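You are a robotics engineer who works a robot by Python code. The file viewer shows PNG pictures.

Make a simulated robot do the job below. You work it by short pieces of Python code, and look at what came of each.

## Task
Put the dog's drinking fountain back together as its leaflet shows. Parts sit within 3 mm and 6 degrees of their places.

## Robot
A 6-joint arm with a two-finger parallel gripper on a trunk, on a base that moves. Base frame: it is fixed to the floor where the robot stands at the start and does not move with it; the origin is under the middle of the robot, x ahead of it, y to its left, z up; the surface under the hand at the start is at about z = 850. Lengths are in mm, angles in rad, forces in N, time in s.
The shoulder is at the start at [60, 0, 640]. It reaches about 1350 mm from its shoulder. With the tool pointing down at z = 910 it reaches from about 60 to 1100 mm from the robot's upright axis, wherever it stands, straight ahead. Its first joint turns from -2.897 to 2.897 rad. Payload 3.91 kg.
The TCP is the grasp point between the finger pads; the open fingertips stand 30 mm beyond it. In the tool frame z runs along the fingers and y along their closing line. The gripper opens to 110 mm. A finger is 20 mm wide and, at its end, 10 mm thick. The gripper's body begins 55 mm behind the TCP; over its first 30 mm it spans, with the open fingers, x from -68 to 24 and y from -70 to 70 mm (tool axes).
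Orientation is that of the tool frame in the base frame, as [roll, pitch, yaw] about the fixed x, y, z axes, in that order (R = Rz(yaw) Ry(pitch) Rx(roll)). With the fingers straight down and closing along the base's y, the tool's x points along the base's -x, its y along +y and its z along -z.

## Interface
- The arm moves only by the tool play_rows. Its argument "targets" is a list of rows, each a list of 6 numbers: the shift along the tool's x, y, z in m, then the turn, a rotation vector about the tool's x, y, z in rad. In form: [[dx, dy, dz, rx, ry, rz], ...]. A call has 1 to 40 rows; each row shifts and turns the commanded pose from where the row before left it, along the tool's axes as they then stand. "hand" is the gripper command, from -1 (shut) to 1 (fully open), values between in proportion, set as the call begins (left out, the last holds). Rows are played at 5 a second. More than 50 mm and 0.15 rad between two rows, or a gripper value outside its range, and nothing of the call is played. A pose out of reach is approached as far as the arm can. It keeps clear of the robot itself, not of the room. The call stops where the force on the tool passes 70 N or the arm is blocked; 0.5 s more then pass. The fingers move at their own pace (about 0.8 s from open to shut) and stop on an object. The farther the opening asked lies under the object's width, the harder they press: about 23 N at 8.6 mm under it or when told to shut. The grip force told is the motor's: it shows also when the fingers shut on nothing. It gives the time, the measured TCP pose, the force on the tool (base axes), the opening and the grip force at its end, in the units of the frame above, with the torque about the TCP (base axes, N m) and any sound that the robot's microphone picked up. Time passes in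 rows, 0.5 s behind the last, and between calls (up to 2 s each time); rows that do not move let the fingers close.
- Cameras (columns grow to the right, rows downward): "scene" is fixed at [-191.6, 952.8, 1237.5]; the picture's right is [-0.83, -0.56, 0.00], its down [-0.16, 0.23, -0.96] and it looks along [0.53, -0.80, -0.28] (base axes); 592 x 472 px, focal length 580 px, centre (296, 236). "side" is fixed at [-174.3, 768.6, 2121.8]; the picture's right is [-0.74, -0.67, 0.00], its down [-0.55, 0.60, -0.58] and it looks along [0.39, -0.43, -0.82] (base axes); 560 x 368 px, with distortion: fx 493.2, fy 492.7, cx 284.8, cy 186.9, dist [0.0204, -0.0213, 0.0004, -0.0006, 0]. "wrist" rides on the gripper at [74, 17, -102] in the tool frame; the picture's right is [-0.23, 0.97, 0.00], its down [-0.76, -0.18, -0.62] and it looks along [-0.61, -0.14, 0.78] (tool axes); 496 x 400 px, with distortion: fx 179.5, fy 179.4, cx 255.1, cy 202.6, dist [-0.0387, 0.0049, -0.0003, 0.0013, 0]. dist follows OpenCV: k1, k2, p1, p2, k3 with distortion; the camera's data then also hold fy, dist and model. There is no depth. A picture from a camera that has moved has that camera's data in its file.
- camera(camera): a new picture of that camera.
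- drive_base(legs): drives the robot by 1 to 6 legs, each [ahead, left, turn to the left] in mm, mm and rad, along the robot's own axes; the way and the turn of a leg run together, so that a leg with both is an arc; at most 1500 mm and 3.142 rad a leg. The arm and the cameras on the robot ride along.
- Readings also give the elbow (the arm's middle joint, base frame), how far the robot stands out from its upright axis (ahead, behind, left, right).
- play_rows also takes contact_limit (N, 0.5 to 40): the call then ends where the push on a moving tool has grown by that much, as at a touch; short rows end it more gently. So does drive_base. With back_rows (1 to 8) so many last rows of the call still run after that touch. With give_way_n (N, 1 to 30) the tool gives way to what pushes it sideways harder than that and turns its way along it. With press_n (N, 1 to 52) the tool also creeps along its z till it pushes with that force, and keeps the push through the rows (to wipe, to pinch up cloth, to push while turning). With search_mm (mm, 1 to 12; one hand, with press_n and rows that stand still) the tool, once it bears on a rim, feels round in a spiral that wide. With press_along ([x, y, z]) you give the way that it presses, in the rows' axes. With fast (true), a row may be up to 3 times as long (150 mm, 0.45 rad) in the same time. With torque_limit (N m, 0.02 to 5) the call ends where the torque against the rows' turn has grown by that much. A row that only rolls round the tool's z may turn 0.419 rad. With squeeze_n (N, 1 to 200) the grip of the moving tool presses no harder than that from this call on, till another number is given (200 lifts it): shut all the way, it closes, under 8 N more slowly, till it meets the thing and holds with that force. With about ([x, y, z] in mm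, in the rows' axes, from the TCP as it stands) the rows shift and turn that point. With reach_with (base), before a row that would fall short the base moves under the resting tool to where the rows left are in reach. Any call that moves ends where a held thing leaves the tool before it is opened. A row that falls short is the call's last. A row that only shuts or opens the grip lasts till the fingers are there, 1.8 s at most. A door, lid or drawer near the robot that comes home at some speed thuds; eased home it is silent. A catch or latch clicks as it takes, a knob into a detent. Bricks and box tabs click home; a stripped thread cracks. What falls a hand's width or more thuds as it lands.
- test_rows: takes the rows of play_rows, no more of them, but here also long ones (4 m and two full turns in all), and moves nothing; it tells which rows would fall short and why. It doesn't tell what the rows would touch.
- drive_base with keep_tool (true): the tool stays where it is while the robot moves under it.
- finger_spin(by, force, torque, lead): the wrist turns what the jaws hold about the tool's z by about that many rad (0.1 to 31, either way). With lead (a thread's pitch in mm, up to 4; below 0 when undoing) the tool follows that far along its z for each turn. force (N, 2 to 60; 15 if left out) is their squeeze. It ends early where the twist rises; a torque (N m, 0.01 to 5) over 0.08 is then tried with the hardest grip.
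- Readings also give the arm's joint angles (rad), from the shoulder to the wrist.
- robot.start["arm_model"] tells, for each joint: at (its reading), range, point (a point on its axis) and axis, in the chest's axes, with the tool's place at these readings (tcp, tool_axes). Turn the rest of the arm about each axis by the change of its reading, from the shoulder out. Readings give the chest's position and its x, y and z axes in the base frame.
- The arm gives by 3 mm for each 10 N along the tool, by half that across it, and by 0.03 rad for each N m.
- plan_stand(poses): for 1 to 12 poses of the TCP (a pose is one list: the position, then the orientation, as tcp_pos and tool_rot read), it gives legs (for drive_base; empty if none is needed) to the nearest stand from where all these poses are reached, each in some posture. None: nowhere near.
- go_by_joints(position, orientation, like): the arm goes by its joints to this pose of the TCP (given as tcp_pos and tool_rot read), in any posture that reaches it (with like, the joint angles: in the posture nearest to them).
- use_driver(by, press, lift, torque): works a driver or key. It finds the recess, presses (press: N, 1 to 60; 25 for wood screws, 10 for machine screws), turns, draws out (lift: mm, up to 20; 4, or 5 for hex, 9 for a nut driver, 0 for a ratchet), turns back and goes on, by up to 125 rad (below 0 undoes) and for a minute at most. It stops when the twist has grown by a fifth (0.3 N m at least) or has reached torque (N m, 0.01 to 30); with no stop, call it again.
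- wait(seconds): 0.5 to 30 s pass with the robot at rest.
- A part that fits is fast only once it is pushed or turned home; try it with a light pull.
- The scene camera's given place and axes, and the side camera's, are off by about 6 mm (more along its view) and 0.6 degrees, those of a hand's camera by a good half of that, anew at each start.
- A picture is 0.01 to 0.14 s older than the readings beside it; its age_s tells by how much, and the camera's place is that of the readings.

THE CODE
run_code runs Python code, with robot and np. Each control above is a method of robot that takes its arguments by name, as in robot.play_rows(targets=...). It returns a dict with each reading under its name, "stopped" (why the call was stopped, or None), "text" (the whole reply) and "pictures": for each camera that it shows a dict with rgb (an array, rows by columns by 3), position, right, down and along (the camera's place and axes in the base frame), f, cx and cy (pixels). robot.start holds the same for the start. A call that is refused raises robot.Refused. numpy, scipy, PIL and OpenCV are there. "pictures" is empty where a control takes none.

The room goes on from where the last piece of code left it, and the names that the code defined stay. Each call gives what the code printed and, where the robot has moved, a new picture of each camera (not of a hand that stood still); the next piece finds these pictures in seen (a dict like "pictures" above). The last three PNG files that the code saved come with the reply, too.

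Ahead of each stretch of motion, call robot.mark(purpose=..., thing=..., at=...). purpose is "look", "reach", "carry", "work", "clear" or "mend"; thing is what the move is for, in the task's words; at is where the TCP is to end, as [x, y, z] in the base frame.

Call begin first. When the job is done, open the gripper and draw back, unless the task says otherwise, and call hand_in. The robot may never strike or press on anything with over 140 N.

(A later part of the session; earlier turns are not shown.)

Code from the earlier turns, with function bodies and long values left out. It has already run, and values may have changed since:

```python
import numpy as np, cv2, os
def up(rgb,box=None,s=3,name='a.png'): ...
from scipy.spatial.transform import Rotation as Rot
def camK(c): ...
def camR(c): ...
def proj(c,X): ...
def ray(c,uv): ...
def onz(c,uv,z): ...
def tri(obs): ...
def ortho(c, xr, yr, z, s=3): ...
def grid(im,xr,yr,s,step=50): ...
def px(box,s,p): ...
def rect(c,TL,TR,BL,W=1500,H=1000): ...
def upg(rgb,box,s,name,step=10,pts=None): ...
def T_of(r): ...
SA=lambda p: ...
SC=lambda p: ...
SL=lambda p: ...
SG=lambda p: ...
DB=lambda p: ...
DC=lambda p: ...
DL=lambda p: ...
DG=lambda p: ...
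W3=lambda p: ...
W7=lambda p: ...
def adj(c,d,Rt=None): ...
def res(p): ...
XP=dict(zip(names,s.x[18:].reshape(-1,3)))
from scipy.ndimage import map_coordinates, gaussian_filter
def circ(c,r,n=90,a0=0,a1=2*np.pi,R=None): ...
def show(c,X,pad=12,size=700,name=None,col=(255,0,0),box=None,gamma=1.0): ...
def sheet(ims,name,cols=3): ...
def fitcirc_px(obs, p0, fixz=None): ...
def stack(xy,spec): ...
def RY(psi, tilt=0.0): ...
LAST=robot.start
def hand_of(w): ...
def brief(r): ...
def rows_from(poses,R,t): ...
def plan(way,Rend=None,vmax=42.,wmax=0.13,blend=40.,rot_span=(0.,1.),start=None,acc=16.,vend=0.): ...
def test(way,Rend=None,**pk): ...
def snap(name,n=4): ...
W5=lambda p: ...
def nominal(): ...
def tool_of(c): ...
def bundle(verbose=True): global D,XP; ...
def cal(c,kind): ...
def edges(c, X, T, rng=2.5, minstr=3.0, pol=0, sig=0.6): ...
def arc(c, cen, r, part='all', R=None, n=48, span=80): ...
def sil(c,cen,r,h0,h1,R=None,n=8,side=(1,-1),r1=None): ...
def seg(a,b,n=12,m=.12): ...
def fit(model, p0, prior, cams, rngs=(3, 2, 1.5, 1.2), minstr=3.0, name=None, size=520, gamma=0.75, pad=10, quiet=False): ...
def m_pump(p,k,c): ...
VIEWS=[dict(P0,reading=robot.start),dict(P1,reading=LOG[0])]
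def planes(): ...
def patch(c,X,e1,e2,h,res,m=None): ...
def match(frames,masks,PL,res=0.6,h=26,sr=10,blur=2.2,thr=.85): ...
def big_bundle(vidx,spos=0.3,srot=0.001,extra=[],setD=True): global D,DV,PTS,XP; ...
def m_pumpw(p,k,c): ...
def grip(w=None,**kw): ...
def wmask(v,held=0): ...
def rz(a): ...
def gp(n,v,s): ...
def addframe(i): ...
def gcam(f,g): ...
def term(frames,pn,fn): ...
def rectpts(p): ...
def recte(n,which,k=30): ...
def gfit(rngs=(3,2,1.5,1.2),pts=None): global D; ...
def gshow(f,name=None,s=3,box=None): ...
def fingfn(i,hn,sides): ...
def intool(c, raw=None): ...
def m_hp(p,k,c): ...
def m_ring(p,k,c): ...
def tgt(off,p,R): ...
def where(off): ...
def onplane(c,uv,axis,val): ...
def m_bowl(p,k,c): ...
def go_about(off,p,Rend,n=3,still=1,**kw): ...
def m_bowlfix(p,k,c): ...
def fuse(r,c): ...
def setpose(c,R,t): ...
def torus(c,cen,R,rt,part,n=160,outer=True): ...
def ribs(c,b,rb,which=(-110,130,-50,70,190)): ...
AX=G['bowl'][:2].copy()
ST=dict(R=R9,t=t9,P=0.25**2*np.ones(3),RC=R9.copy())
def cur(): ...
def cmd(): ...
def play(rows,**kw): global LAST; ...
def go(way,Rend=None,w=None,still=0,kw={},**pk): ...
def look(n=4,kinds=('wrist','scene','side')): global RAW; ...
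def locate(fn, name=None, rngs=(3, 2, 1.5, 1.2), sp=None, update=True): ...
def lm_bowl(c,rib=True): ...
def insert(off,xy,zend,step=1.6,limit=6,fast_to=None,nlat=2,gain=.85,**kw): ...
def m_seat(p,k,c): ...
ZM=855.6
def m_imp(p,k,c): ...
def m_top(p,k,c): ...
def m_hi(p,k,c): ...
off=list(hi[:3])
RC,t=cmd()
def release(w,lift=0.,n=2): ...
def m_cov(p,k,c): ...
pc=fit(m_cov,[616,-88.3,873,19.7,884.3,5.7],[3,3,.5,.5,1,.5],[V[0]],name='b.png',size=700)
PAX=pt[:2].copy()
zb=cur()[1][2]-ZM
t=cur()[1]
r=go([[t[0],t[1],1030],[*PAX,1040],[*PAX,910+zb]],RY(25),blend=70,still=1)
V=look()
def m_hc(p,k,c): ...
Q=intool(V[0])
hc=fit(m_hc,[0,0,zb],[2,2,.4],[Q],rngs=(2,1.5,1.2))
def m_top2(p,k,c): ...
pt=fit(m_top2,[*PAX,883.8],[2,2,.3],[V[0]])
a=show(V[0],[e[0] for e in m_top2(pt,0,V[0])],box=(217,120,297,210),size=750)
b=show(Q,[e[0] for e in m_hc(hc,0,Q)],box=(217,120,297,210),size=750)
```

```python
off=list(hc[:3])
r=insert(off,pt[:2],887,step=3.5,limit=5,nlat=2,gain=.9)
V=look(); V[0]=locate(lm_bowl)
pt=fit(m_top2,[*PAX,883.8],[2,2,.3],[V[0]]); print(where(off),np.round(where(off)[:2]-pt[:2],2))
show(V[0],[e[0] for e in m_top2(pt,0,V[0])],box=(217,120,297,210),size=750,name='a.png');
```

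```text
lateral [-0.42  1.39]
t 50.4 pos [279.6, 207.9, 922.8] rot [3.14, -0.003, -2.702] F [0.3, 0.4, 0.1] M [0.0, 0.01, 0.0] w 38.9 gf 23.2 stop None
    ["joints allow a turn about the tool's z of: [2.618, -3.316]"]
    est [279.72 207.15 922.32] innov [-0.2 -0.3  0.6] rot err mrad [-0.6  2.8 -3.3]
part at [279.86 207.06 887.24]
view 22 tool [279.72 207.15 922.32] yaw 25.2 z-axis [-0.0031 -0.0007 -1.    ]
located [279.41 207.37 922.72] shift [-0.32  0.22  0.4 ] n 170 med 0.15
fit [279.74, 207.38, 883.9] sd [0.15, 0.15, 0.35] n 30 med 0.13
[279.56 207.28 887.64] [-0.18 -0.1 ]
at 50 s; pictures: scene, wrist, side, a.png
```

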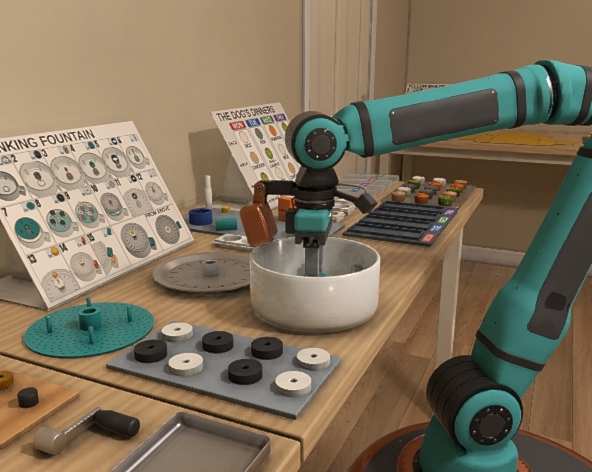

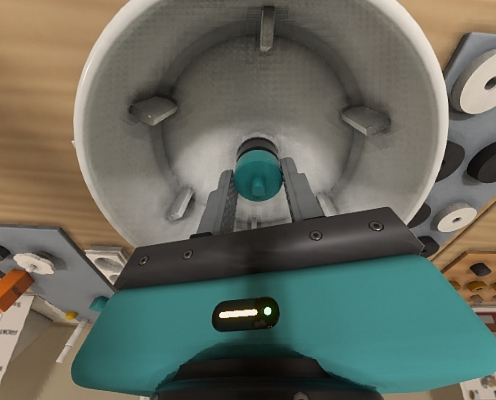

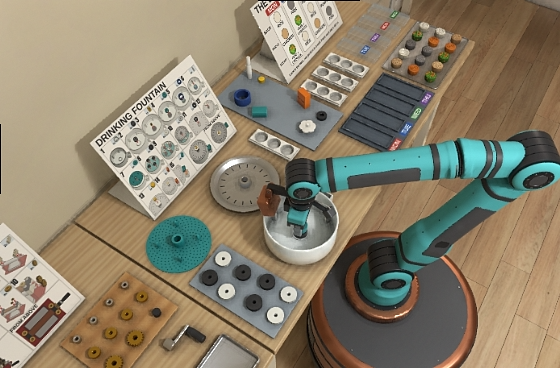

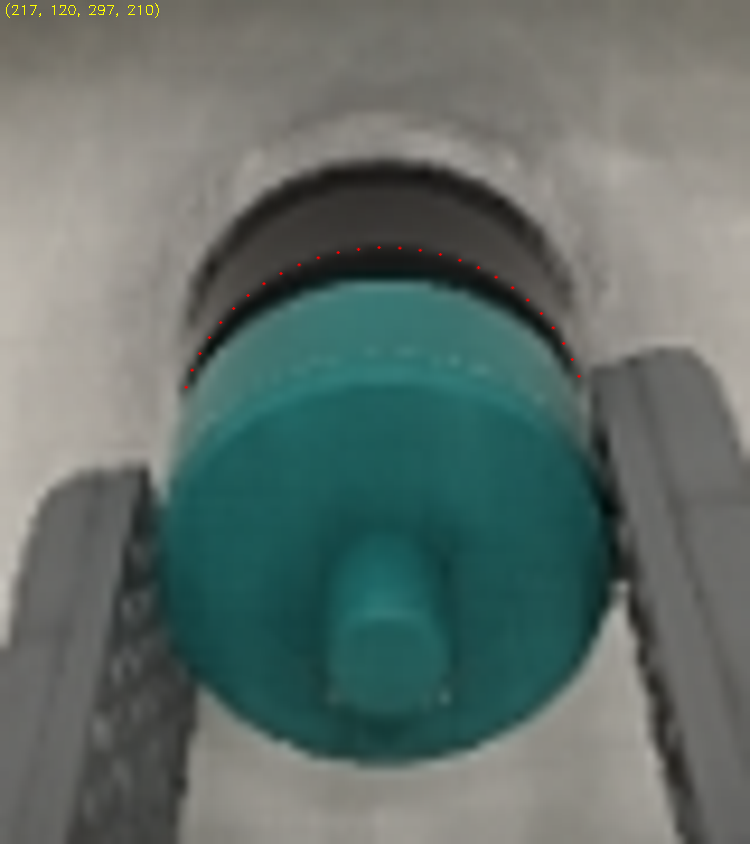

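```python
r=insert(off,pt[:2],875.5,step=1.4,limit=14,nlat=1,gain=.7)
V=look(); V[0]=locate(lm_bowl,sp=1.5); print(where(off))
show(V[0],[circ([*PAX,879.8],19.9,30)],box=(217,120,297,210),size=750,name='a.png');
```

```text
lateral [0.13 0.07]
t 52.4 pos [279.0, 206.9, 914.5] rot [-3.142, -0.003, -2.702] F [-0.1, -3.6, 12.1] M [-0.04, 0.06, 0.0] w 38.9 gf 23.2 stop None
    ["joints allow a turn about the tool's z of: [2.618, -3.316]", 'heard: snap']
    est [279.29 207.62 912.19] innov [-0.6  0.5  4.1] rot err mrad [ 0.8  1.5 -4. ]
part at [279.49 207.5  877.12]
view 23 tool [279.29 207.62 912.19] yaw 25.24 z-axis [-0.0014 -0.0014 -1.    ]
located [279.49 207.71 911.33] shift [ 0.2   0.09 -0.86] n 96 med 0.19
[279.68 207.6  876.26]
at 52 s; pictures: scene, wrist, side, a.png
```

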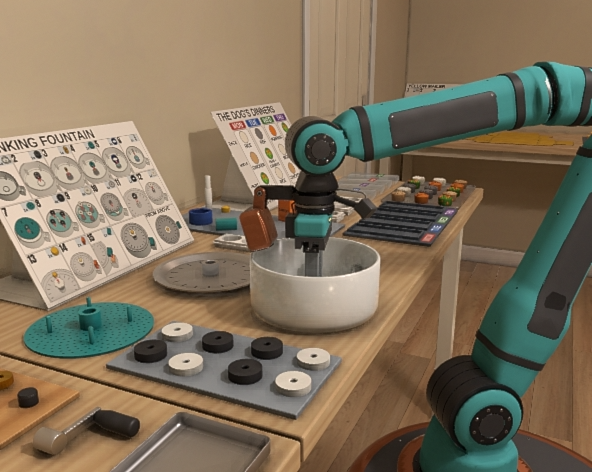

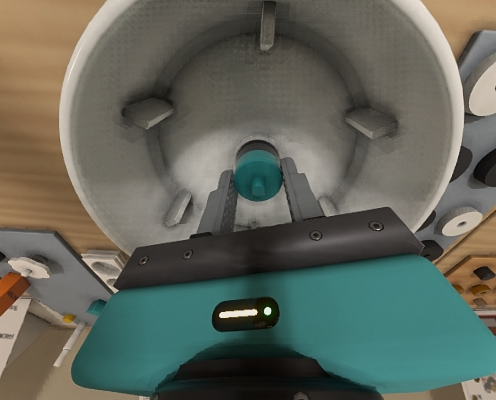

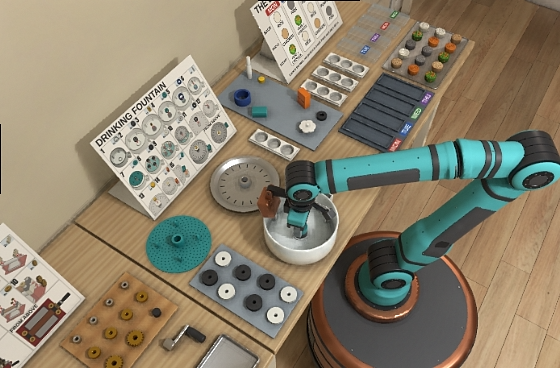

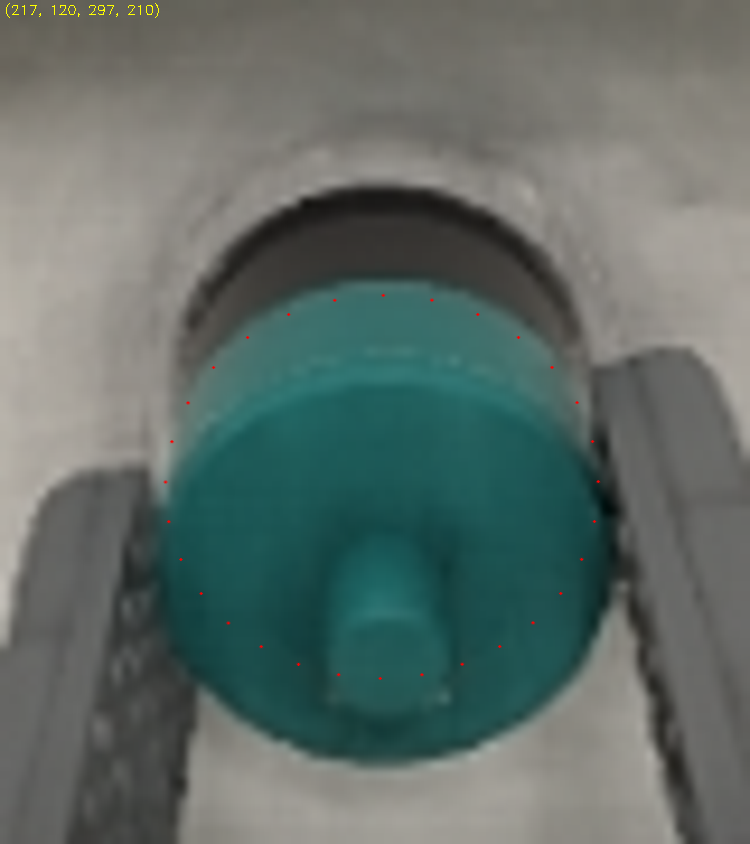

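```python
from scipy.spatial import cKDTree
_play0=play
def play(rows,**kw):
    pre=abs(LAST['ft_force'][2])>3
    if pre: ST['P']=ST['P']+np.array([.5,.5,25.])
    t0_,P0_=ST['t'].copy(),ST['P'].copy()
    r=_play0(rows,**kw)
    if abs(r['ft_force'][2])>3:
        Rm,tm=fuse(r,robot.camera(camera='wrist')['pictures']['wrist']); ST['t'][2]=tm[2]; ST['P'][2]=.25; print('    loaded: z',round(tm[2],2))
    return r
def release(w,extra=0.):
    RC,t=cmd(); lift=max(0,LAST['ft_force'][2])*.36+extra
    if lift<.8: return grip(w)
    return play(rows_from([(RC,t+[0,0,lift*(i+1)/2]) for i in range(2)],RC,t),hand=hand_of(w))
robot.mark(purpose='clear',thing='teal pump cover',at=[279.5,207.4,915])
r=release(68)
V=look(); V[0]=locate(lm_bowl,rngs=(4,3,2,1.2))
def m_cs(p,k,c):
    x,y,z=p; return [arc(c,[x,y,z+17.2],19.9,'far',span=85,n=60),arc(c,[x,y,z],19.9,'near',span=70,n=50)]
pcs=fit(m_cs,[*PAX,879.8],[2,2,2],[V[0]],name='a.png',size=700)
def boxpts(xr,yr,zr,d=5):
    g=[np.linspace(a,b,max(2,int((b-a)/d)+1)) for a,b in (xr,yr,zr)]; Q=np.stack(np.meshgrid(*g,indexing='ij'),-1); m=np.ones(Q.shape[:3],bool); m[1:-1,1:-1,1:-1]=False; return Q[m]
def quad(a,e1,e2,d=4,trian=False):
    u,v=np.meshgrid(np.linspace(0,1,int(np.linalg.norm(e1)/d)+2),np.linspace(0,1,int(np.linalg.norm(e2)/d)+2)); u=u.ravel();v=v.ravel()
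    if trian: k=u+v<=1; u=u[k];v=v[k]
    return np.asarray(a,float)+u[:,None]*e1+v[:,None]*e2
def cyl(x,y,r,z0,z1): return np.vstack([circ([x,y,z],r,max(10,int(r*1.6))) for z in np.linspace(z0,z1,int((z1-z0)/4)+2)])
def handpts(w):
    hs=quad([-103,-30,-34],np.array([0,60,0]),np.array([-17,0,-64]),5); e=np.array([40,0,-11.])
    parts={'fing':np.vstack([boxpts((-10,10),(w/2,w/2+10),(0,30),4),boxpts((-10,10),(w/2,w/2+15),(-55,0)),boxpts((-10,10),(-w/2-10,-w/2),(0,30),4),boxpts((-10,10),(-w/2-15,-w/2),(-55,0))]),
     'body':np.vstack([boxpts((-26,26),(-70,70),(-105,-55)),cyl(0,0,38,-170,-105),boxpts((-48,-24),(-20,20),(-95,-55))]),
     'housing':np.vstack([hs+e*u for u in np.linspace(0,1,8)]+[boxpts((-100,-30),(-14,14),(-142,-100))]),
     'cam':boxpts((60,100),(-3,38),(-130,-86)),
     'wrist':cyl(0,0,62,-255,-160)}
    return parts
sc=cal(VIEWS[4]['scene'],'scene'); sd_=cal(VIEWS[4]['side'],'side'); w0=cal(VIEWS[0]['wrist'],'wrist')
BLd,BRd=XP['din_BL'],XP['din_BR']; e1=(BRd-BLd)/np.linalg.norm(BRd-BLd); nrm=np.array([-e1[1],e1[0],0])
v=ray(sc,SG((488,895)))[0]; s_=((BLd-sc['position'])@e1)/(v@e1); TLd=sc['position']+v*s_; print('dinner TL',np.round(TLd),np.round(BLd))
print('table back edge',np.round(onz(w0,[W7((850,1432)),W7((1100,1340)),W7((1280,1282))],851.5)),'side',np.round(onz(sd_,[px((195,0),9,(140,800)),px((195,0),9,(300,670))],851.5)))
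print('rear foot of dinner leaflet',np.round(onz(sc,[SA((410,280))],853)))
upg(VIEWS[4]['side']['rgb'],(190,0,350,130),9,'b.png')
```

```text
t 53.2 pos [280.8, 208.6, 914.1] rot [3.14, -0.003, -2.702] F [0.2, -0.4, -0.4] M [-0.01, 0.03, -0.01] w 68.0 gf 0.0 stop None
    ["joints allow a turn about the tool's z of: [2.618, -3.316]"]
    est [280.01 208.45 914.17] innov [ 0.7  1.  -1.5] rot err mrad [-0.1  2.7 -2.9]
view 24 tool [280.01 208.45 914.17] yaw 25.18 z-axis [-0.0028 -0.0011 -1.    ]
located [280.11 207.99 914.24] shift [ 0.1  -0.45  0.07] n 152 med 0.15
fit [280.02, 207.35, 879.48] sd [0.16, 0.07, 0.26] n 54 med 0.07
dinner TL [ 874. -211. 1113.] [ 724. -235.  855.]
table back edge [[ 964. -196.  852.]
 [ 929.  -52.  852.]
 [ 911.   40.  852.]] side [[ 918.  -29.  852.]
 [ 926. -126.  852.]]
rear foot of dinner leaflet [[ 919. -289.  853.]]
at 53 s; pictures: scene, wrist, side, a.png, b.png
```

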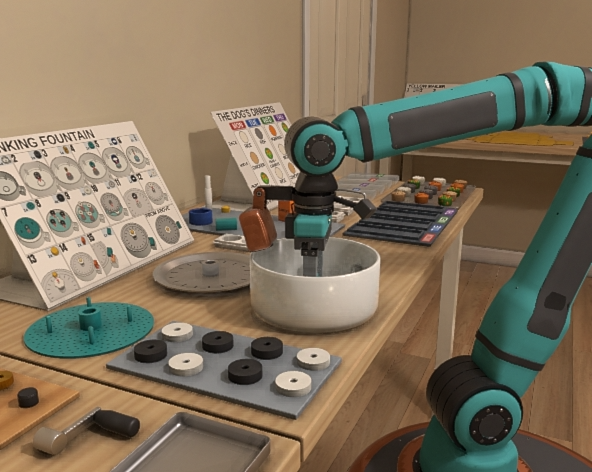

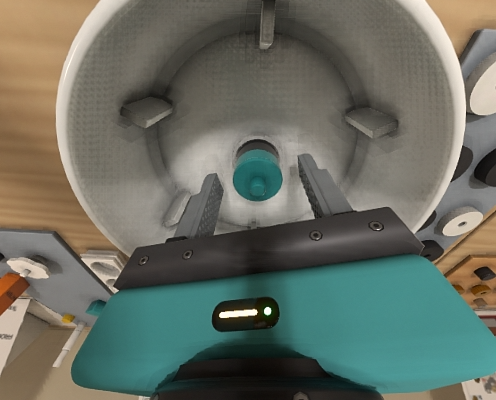

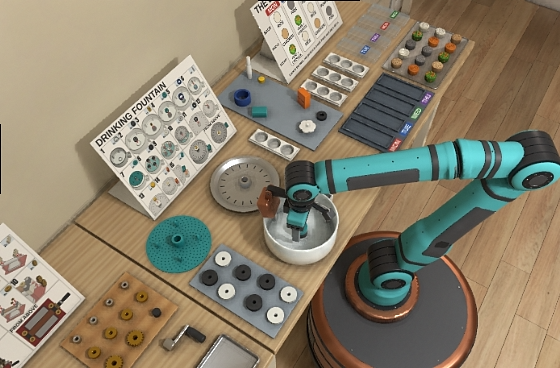

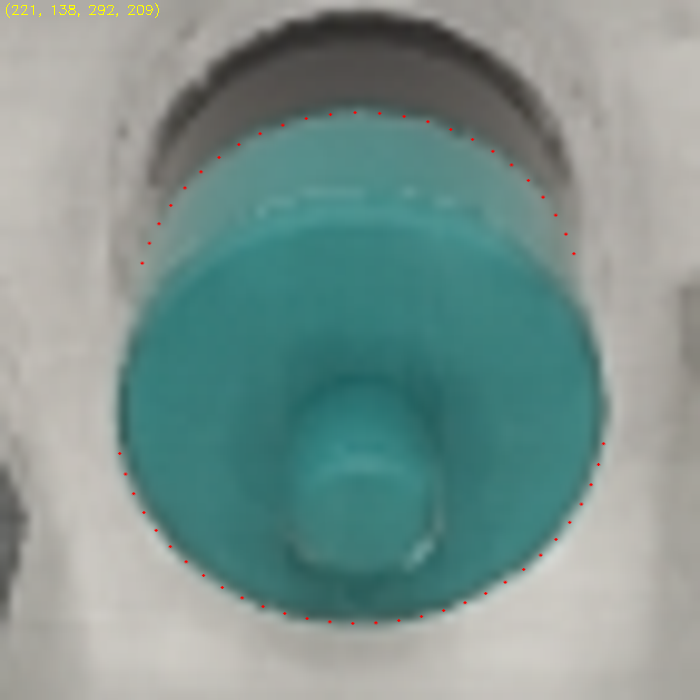

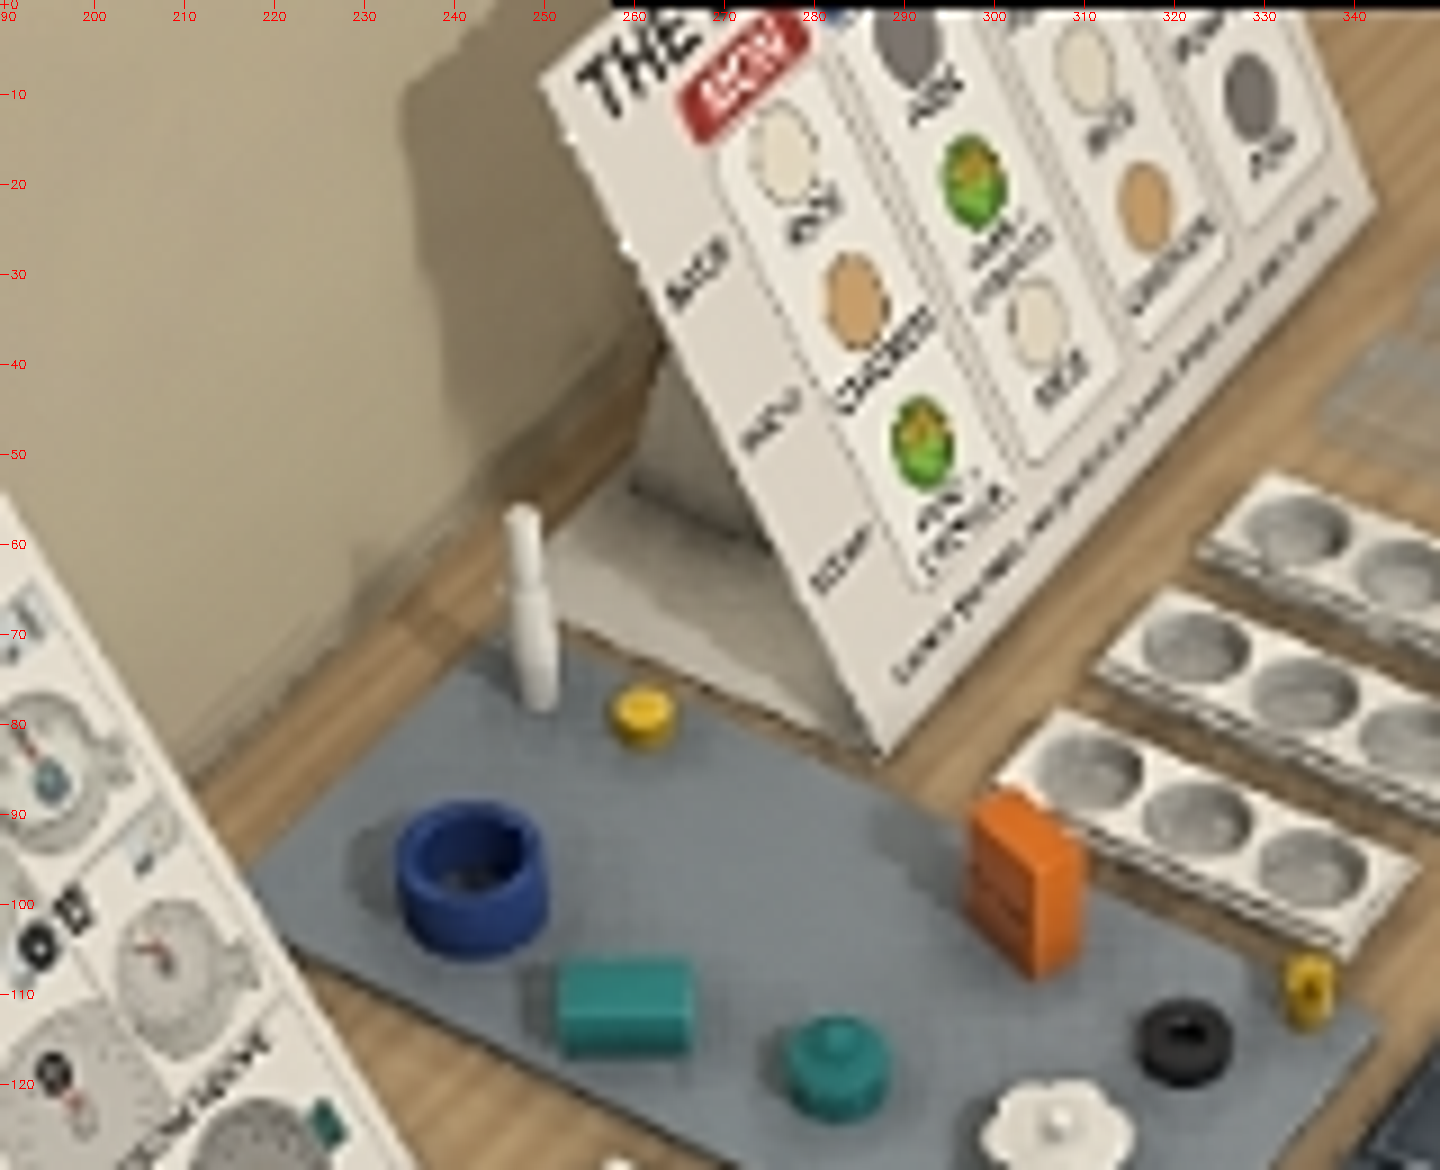

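```python
PAX=pcs[:2].copy()
BLf,BRf,TRf=XP['leaf_BL'],XP['leaf_BR'],XP['leaf_TR']
OBST={'leaflet':quad(BRf,BLf-BRf,TRf-BRf),'dinner':quad(BLd,BRd-BLd,TLd-BLd),
 'wall':quad([915-.168*(500+29),500,850],np.array([.168*1000,-1000,0]),np.array([0,0,500.]),8),
 'riser':cyl(849,-163,9,856,954),'battery':boxpts((588,638),(-210,-172),(856,918)),
 'bowl':np.vstack([cyl(*AX,105,852,942.7),cyl(*AX,100,860,942.7)])}
def clear(poses,w,skip=(),sub=3):
    H=handpts(w); out={}
    tr={k:cKDTree(v) for k,v in OBST.items() if k not in skip}; PP=[]
    for (Ra,ta),(Rb,tb) in zip([poses[0]]+poses[:-1],poses):
        for u in np.linspace(0,1,sub+1)[1:]: PP.append((Ra@Rot.from_rotvec(u*Rot.from_matrix(Ra.T@Rb).as_rotvec()).as_matrix(),ta+u*(tb-ta)))
    for R,t in PP:
        for hn,Q in H.items():
            W=Q@R.T+t
            for k,T in tr.items():
                d=T.query(W,distance_upper_bound=60)[0].min()
                if d<out.get(k,(60,))[0]: out[k]=(round(float(d)),hn,np.round(t).astype(int).tolist())
    return out
def chk(way,Rend,w,skip=(),**pk):
    poses=plan(way,Rend,start=cmd(),**pk); r=robot.test_rows(targets=rows_from(poses,*cmd()))
    print(len(poses),'rows;',r['text'][:200],clear(poses,w,skip))
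V4=[cal(VIEWS[24]['scene'],'scene'),cal(VIEWS[24]['side'],'side'),cal(VIEWS[0]['wrist'],'wrist')]
def m_blue(p,k,c):
    x,y,zt,ro,ri=p
    if k==0: return [sil(c,[x,y,0],ro,ZM+3,zt-3,n=6),arc(c,[x,y,ZM],ro,'near',span=60,n=24),arc(c,[x,y,zt],ro,'far',span=60,n=24)]
    return [arc(c,[x,y,ZM],ro,'near',span=70,n=30),arc(c,[x,y,zt],ro,'far',span=80,n=30),arc(c,[x,y,zt],ri,n=30)]
pb=fit(m_blue,[783,-62,887,28,20.5],[3,3,2,1,1],V4,name='a.png')
RB=RY(22,-5); offb=np.array([0,0,25.]); Tb=tgt(offb,[pb[0],pb[1],pb[2]-6],RB); print(Tb)
t=cur()[1]
chk([[t[0],t[1],1030],[Tb[0],Tb[1],1030],Tb],RB,68,blend=70,rot_span=(.1,.8))
```

```text
fit [785.52, -63.18, 885.02, 29.27, 20.95] sd [0.34, 0.26, 0.52, 0.26, 0.24] n 150 med 0.19
[783.4982115  -64.00029013 903.92401391]
21 rows; every row is in reach {'bowl': (16, 'housing', [280, 208, 925]), 'leaflet': (38, 'housing', [720, -30, 1030]), 'wall': (21, 'housing', [783, -64, 908]), 'riser': (38, 'body', [783, -64, 904])}
at 53 s; pictures: scene, wrist, side, a.png
```

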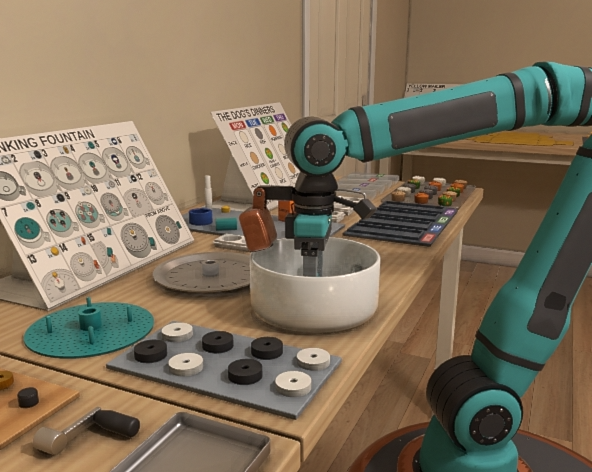

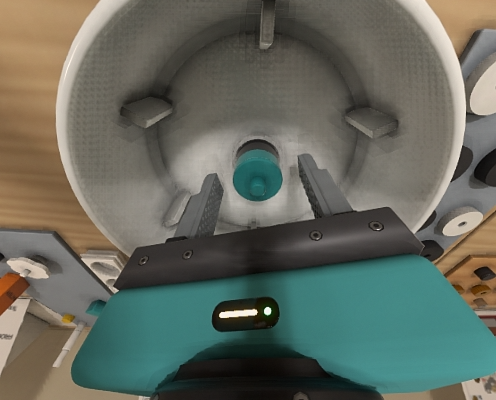

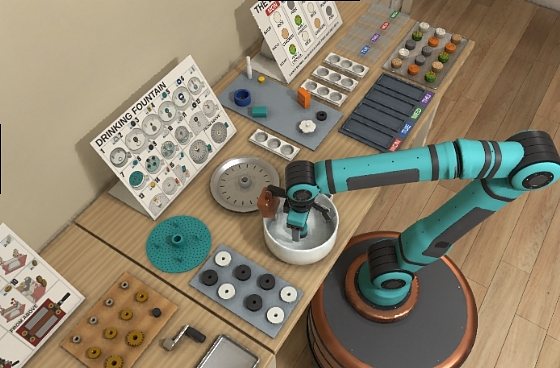

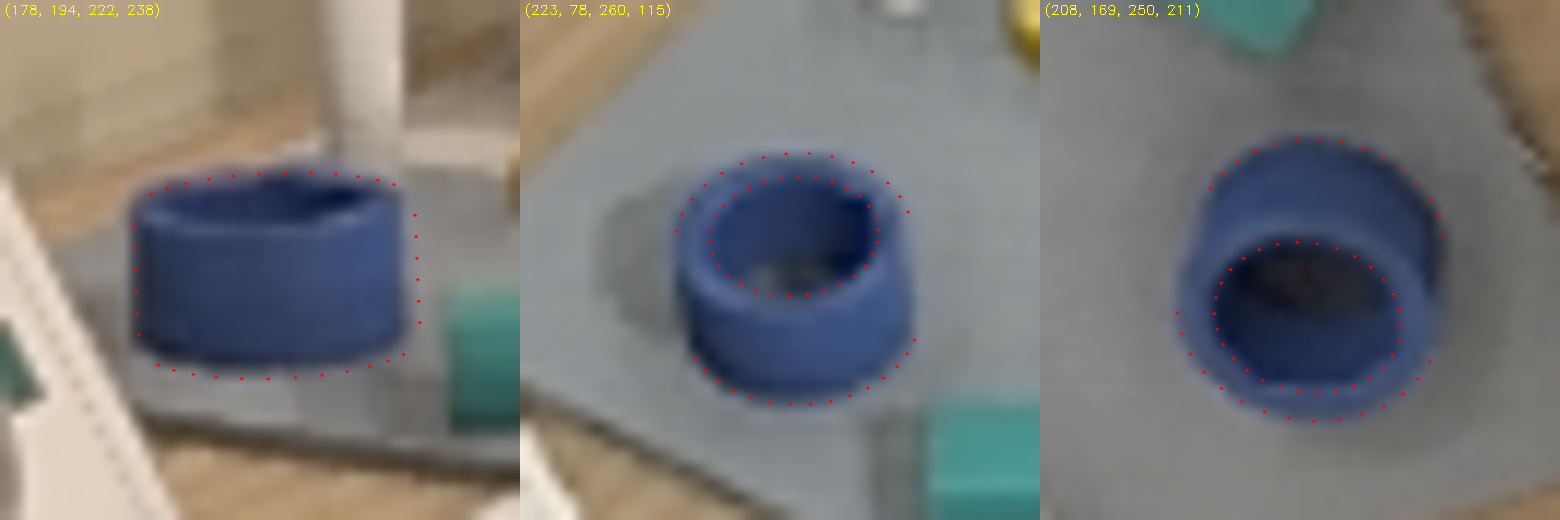

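```python
robot.mark(purpose='reach',thing='blue foam sleeve',at=[783.5,-64,904])
r=go([[t[0],t[1],1030],[Tb[0],Tb[1],1030],Tb+[0,0,32]],RB,w=72,blend=70,rot_span=(.1,.8),still=1)
V=look()
def m_blue(p,k,c):
    x,y,zt,ro,ri=p
    return [arc(c,[x,y,ZM+.5],ro,'near',span=65,n=50),arc(c,[x,y,zt-1],ro,'far',span=80,n=50),arc(c,[x,y,zt],ri,n=60),arc(c,[x,y,ZM],ri-.5,'far',span=40,n=30)]
pb=fit(m_blue,[785,-63,886.5,28.5,21],[3,3,2,1,1],V[:1],name='a.png',size=900,gamma=.6)
```

```text
t 58.1 pos [783.7, -64.8, 938.7] rot [-3.141, 0.088, -2.755] F [0.9, 0.2, 0.1] M [-0.01, -0.03, 0.0] w 72.1 gf 0.2 stop None
    ["joints allow a turn about the tool's z of: [3.491, -2.443]"]
    est [783.38 -64.35 938.48] innov [-0.1 -0.4  2.6] rot err mrad [-0.1 -1.  -1.8]
view 25 tool [783.38 -64.35 938.48] yaw 22.1 z-axis [ 0.0817  0.0331 -0.9961]
fit [788.6, -63.09, 880.54, 31.07, 21.88] sd [0.33, 0.11, 0.66, 0.27, 0.12] n 109 med 0.18
at 58 s; pictures: scene, wrist, side, a.png
```

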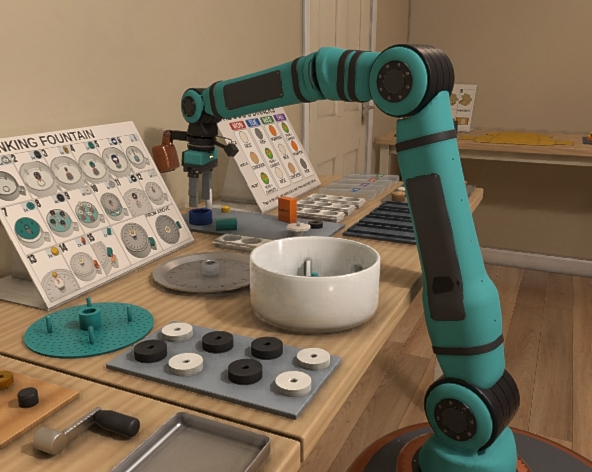

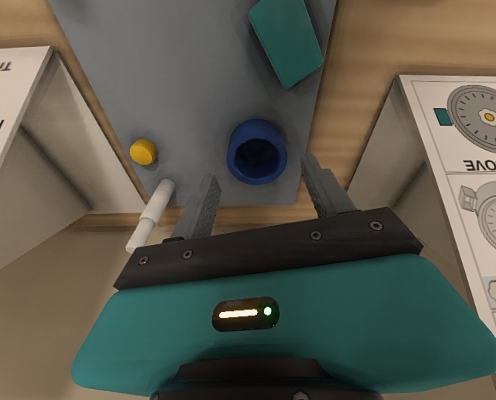

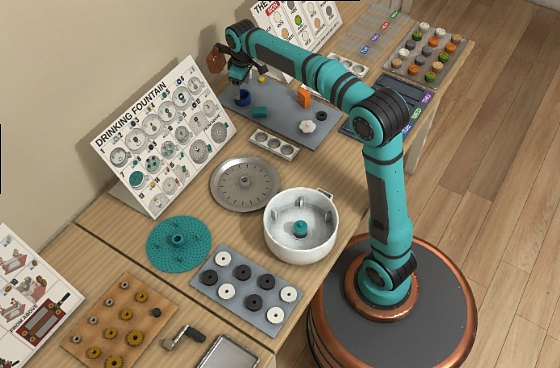

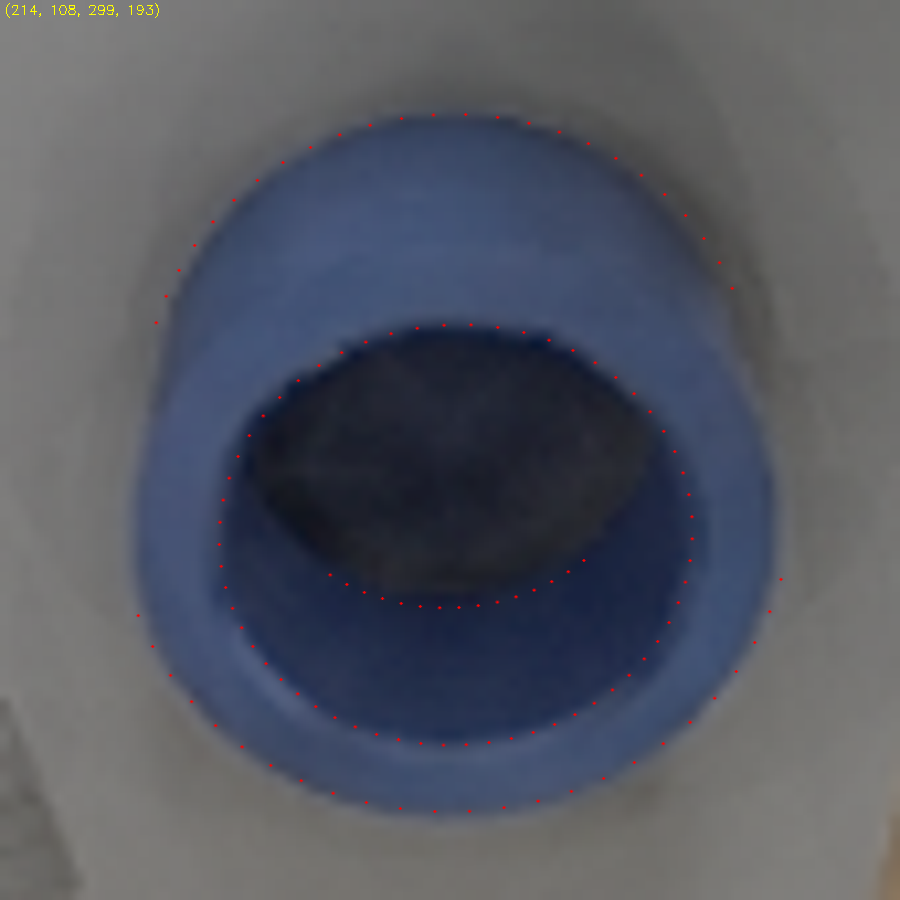

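```python
def chroma(c,w,gain=2.):
    c={k:v for k,v in c.items() if not (isinstance(k,tuple) or k=='_g')}; f=c['rgb'].astype(float)
    g=(f@np.array(w,float))/(f.mean(2)+15)*60*gain; F=gaussian_filter(g,.6)
    c[('_f',.6)]=np.stack([F]*3,-1); return c
def m_blue(p,k,c):
    x,y,zt,ro=p
    if k==0: return [arc(c,[x,y,ZM+.7],ro-.3,'near',span=65,n=50),arc(c,[x,y,zt-.7],ro-.3,'far',span=85,n=60),sil(c,[x,y,0],ro,ZM+3,zt-3,n=8)]
    if k==1: return [arc(c,[x,y,ZM+.7],ro-.3,'near',span=65,n=30),arc(c,[x,y,zt-.7],ro-.3,'far',span=85,n=30),sil(c,[x,y,0],ro,ZM+3,zt-3,n=4)]
pb=fit(m_blue,[785,-63,886.5,28.5],[3,3,2,1],[chroma(V[0],[-1,0,1]),chroma(V4[2],[-1,0,1])],name='a.png',size=750,gamma=.6)
pb1=fit(m_blue,[785,-63,886.5,28.5],[3,3,2,1],[chroma(V[0],[-1,0,1])])
up(V[0]['rgb'],(100,110,220,270),8,'b.png')
```

```text
fit [785.77, -63.76, 888.37, 28.55] sd [0.19, 0.07, 0.44, 0.13] n 113 med 0.1
fit [785.76, -63.78, 888.48, 28.52] sd [0.2, 0.07, 0.47, 0.14] n 75 med 0.08
at 58 s; pictures: a.png, b.png
```

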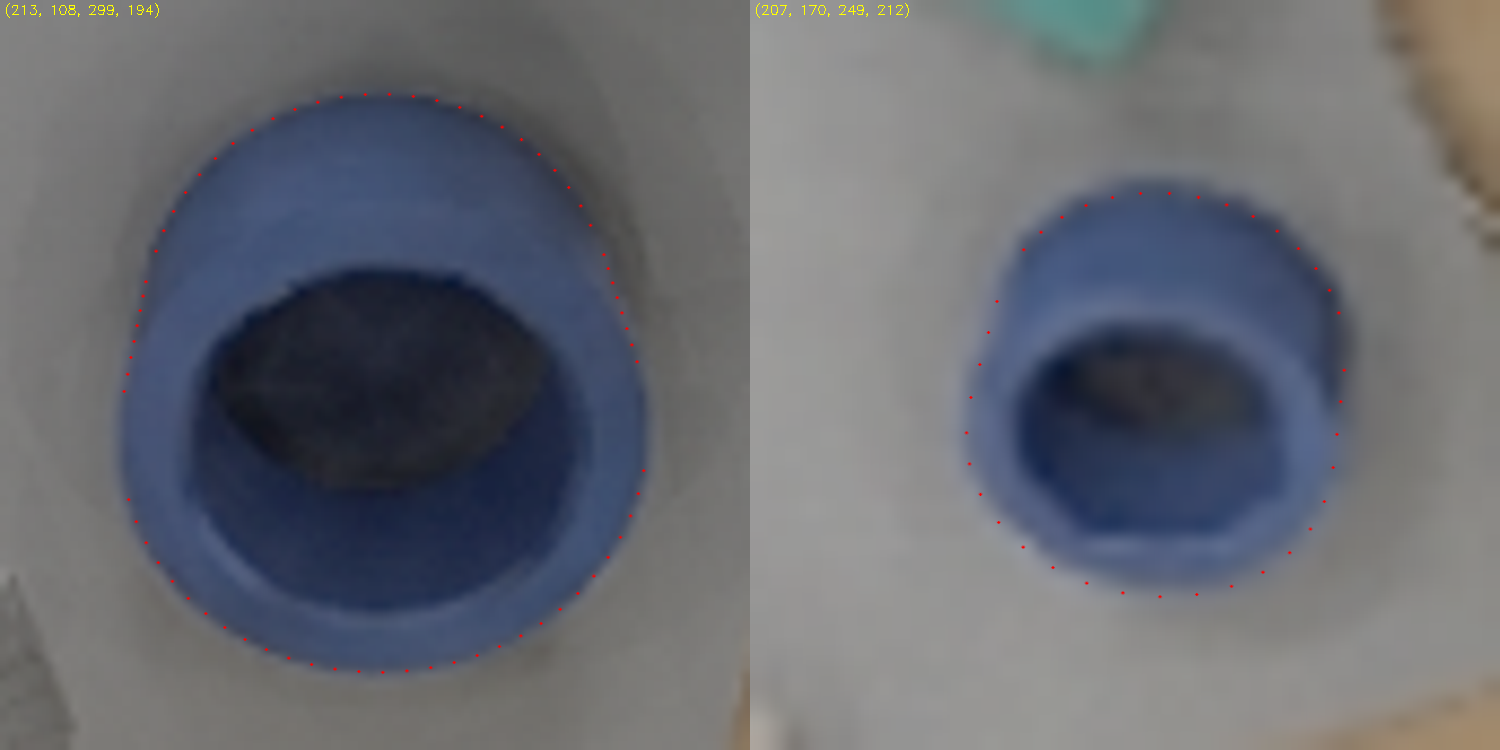

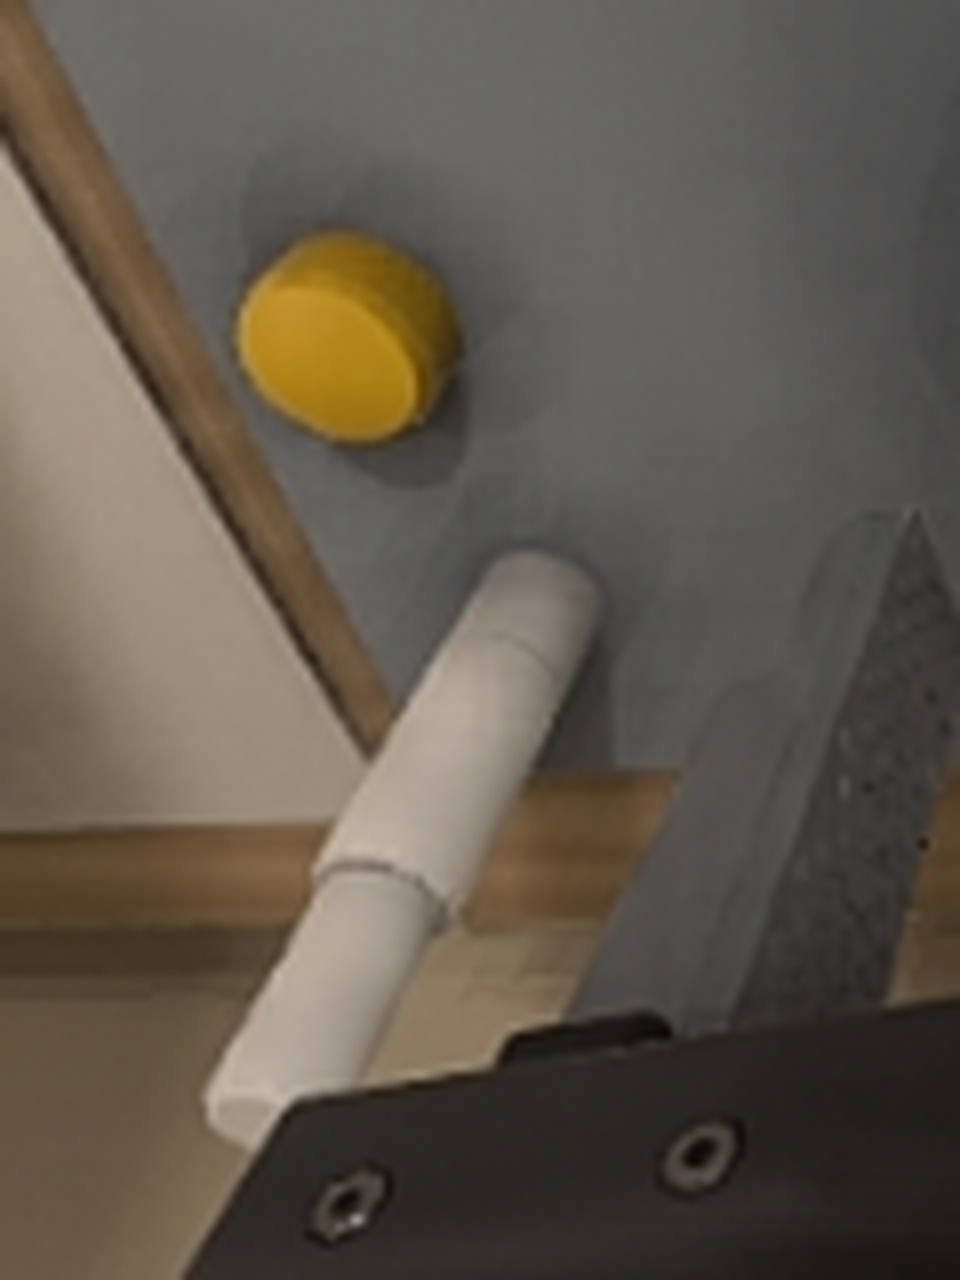

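```python
Tb=tgt([0,0,23.5],[pb[0],pb[1],882],RB)
r=go([Tb],RB,vmax=14,acc=8)
r=grip()
V=look(); Vg=V
pbg=fit(lambda p,k,c:[arc(c,[p[0],p[1],ZM+.7],28.25,'near',span=60,n=50),arc(c,[p[0],p[1],887.7],28.25,'far',span=45,n=60)],pb[:2],[3,3],[chroma(V[0],[-1,0,1])],name='b.png',size=700)
assert 52<r['gripper_width']<59
R,t=cur(); off=R.T@(np.r_[pbg,ZM]-t); print(off)
robot.mark(purpose='carry',thing='blue foam sleeve over the pump',at=[277,206,910])
RB2=RY(25,-5); T=tgt(off,[*PAX,918],RB2)
way=[[t[0],t[1],1035],[T[0],T[1],1055],T]
chk(way,RB2,57,blend=70)
r=go(way,RB2,blend=70,still=1)
V=look(); V[0]=locate(lm_bowl)
ph=where(off)
def m_hb(p,k,c): return [arc(c,[p[0],p[1],p[2]+.7],28.25,'near',span=60,n=50),arc(c,[p[0],p[1],p[2]+32.1],28.25,'far',span=45,n=60)]
hb=fit(m_hb,ph,[2,2,.3],[chroma(V[0],[-1,0,1])]); print(ph)
show(V[0],[e[0] for e in m_hb(hb,0,V[0])]+[arc(V[0],[*PAX,879.6],19.9,'near')[0]],box=(207,110,307,220),size=900,name='a.png');
```

```text
t 59.3 pos [782.4, -62.8, 906.8] rot [-3.141, 0.088, -2.755] F [-0.6, -0.2, -0.1] M [0.01, 0.02, -0.02] w 72.1 gf 0.1 stop None
    ["joints allow a turn about the tool's z of: [3.491, -2.443]"]
    est [782.87 -63.41 905.73] innov [-1.6  1.8  0.5] rot err mrad [-0.  -0.6 -2.1]
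t 60.2 pos [782.9, -63.0, 906.7] rot [-3.141, 0.088, -2.755] F [0.6, 1.5, 1.2] M [-0.02, -0.06, 0.01] w 55.8 gf 22.9 stop None
    ['mean force: [-0.02, -0.11, 0.57]', "joints allow a turn about the tool's z of: [3.491, -2.443]"]
    est [782.82 -63.25 905.76] innov [-0.1  0.4  0.1] rot err mrad [-0.4 -0.1 -1.9]
view 26 tool [782.82 -63.25 905.76] yaw 22.12 z-axis [ 0.0811  0.033  -0.9962]
fit [784.87, -62.4] sd [0.09, 0.13] n 57 med 0.29
[ 2.18426661  0.0116817  50.16046314]
20 rows; every row is in reach {'leaflet': (41, 'housing', [719, -29, 1037]), 'riser': (43, 'body', [783, -63, 917]), 'wall': (21, 'housing', [783, -63, 917]), 'bowl': (60, 'fing', [278, 206, 968])}
t 65.4 pos [276.6, 204.8, 964.9] rot [-3.138, 0.092, -2.705] F [1.1, 0.3, -0.6] M [0.0, 0.0, 0.01] w 55.8 gf 22.8 stop None
    ["joints allow a turn about the tool's z of: [2.618, -3.316]"]
    est [277.5  205.1  965.03] innov [-0.5 -1.3 -3.2] rot err mrad [ 4.1 -3.9 -0.2]
view 27 tool [277.5  205.1  965.03] yaw 24.99 z-axis [ 0.0843  0.0347 -0.9958]
located [277.37 204.69 965.77] shift [-0.14 -0.42  0.75] n 195 med 0.11
fit [280.32, 205.81, 914.38] sd [0.13, 0.1, 0.19] n 58 med 0.11
[279.65 205.58 915.63]
at 65 s; pictures: scene, wrist, side, b.png, a.png
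```

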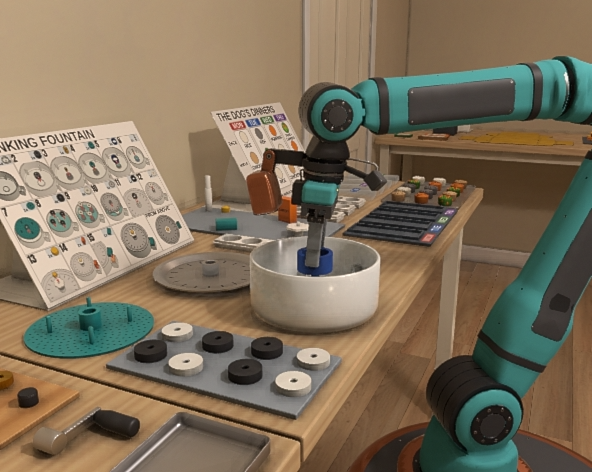

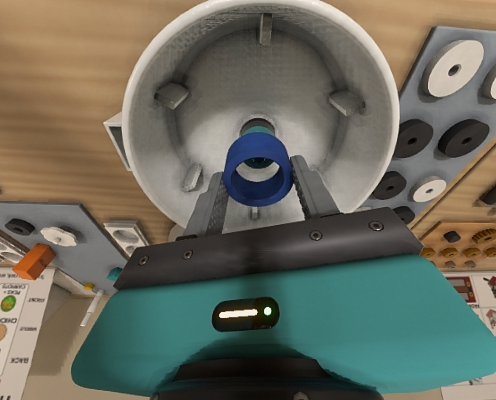

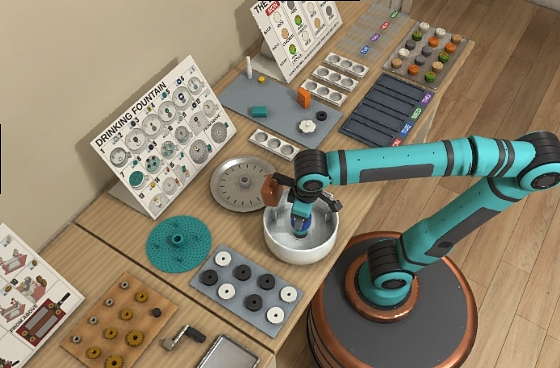

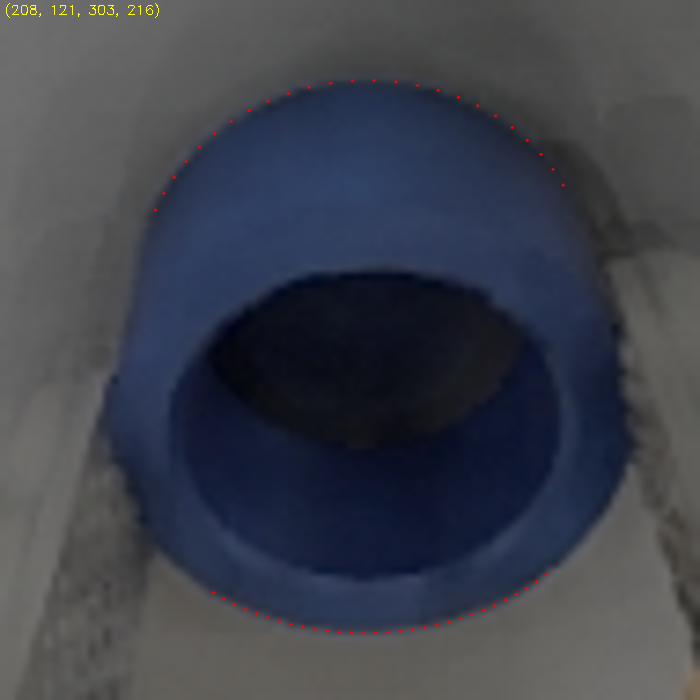

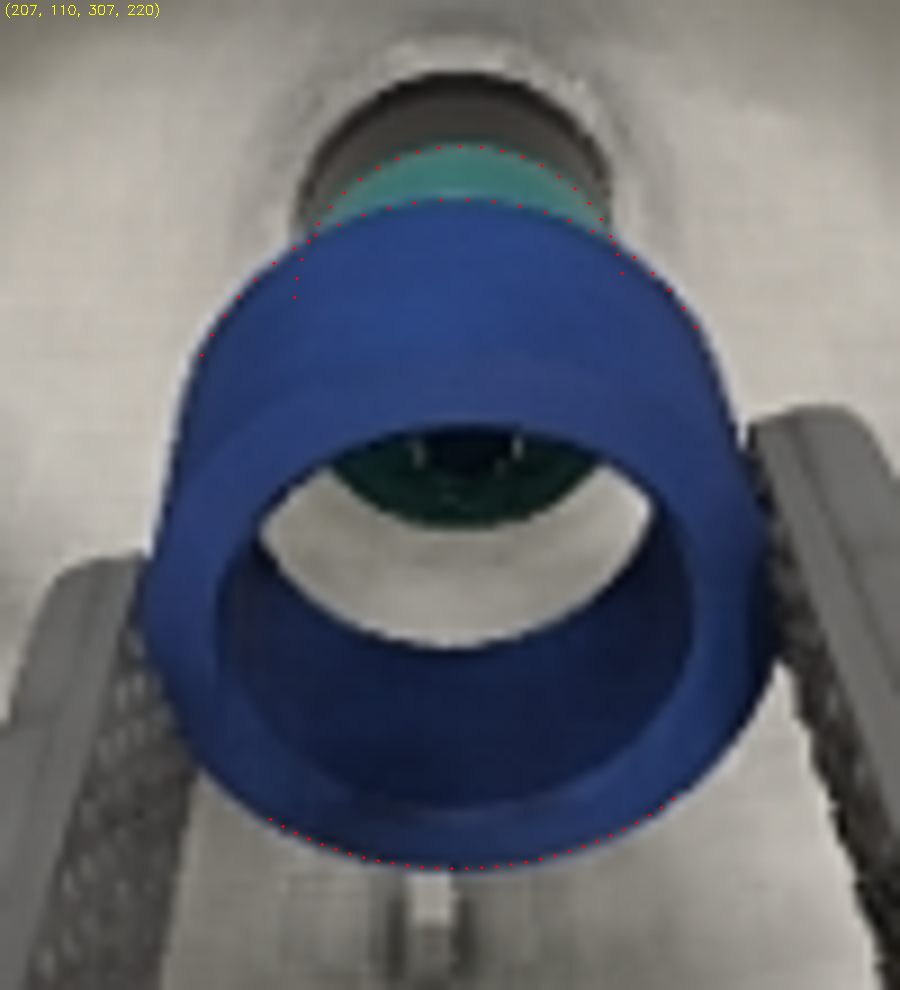

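```python
def m_hb(p,k,c):
    x,y,z,ro,ri,h=p
    return [arc(c,[x,y,z+.5],ro-.2,'near',span=65,n=50),arc(c,[x,y,z+h-.5],ro-.2,'far',span=45,n=60),sil(c,[x,y,0],ro,z+3,z+17,n=8),arc(c,[x,y,z+.5],ri,'far',span=45,n=50),arc(c,[x,y,z+h-.7],ri,'near',span=50,n=50)]
hb=fit(m_hb,[*ph,28.3,21,32],[2,2,.5,.5,1,1],[V[0]],name='a.png',size=800)
R,t=cur(); off=R.T@(hb[:3]-t); print(off)
r=insert(off,PAX,901,step=3.5,limit=5,nlat=2,gain=.9)
V=look(); V[0]=locate(lm_bowl); print(where(off),PAX)
def m_c3(p,k,c): return [arc(c,[p[0],p[1],879.6],19.9,'near',span=35,n=50)]
show(V[0],[arc(V[0],[*PAX,879.6],19.9,'near')[0],arc(V[0],[*PAX,896.8],19.9,'far')[0]],box=(207,110,307,220),size=800,name='b.png');
```

```text
fit [280.19, 205.67, 915.69, 28.77, 22.57, 31.66] sd [0.31, 0.1, 0.51, 0.14, 0.11, 0.26] n 120 med 0.08
[ 1.65623505 -0.13467664 50.14308117]
lateral [-0.16  1.51]
t 66.6 pos [278.0, 204.9, 950.7] rot [-3.138, 0.092, -2.705] F [-0.5, 1.5, 0.2] M [0.01, 0.0, 0.0] w 55.8 gf 22.9 stop None
    ["joints allow a turn about the tool's z of: [2.618, -3.316]"]
    est [277.49 205.85 951.11] innov [ 0.7 -0.9  0.1] rot err mrad [ 3.7 -4.1  0.1]
part at [280.3  206.78 901.03]
view 28 tool [277.49 205.85 951.11] yaw 24.98 z-axis [ 0.0848  0.035  -0.9958]
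located [277.52 206.38 951.43] shift [0.03 0.53 0.32] n 186 med 0.11
[280.34 207.36 901.35] [280.01615162 207.35444851]
at 67 s; pictures: scene, wrist, side, a.png, b.png
```

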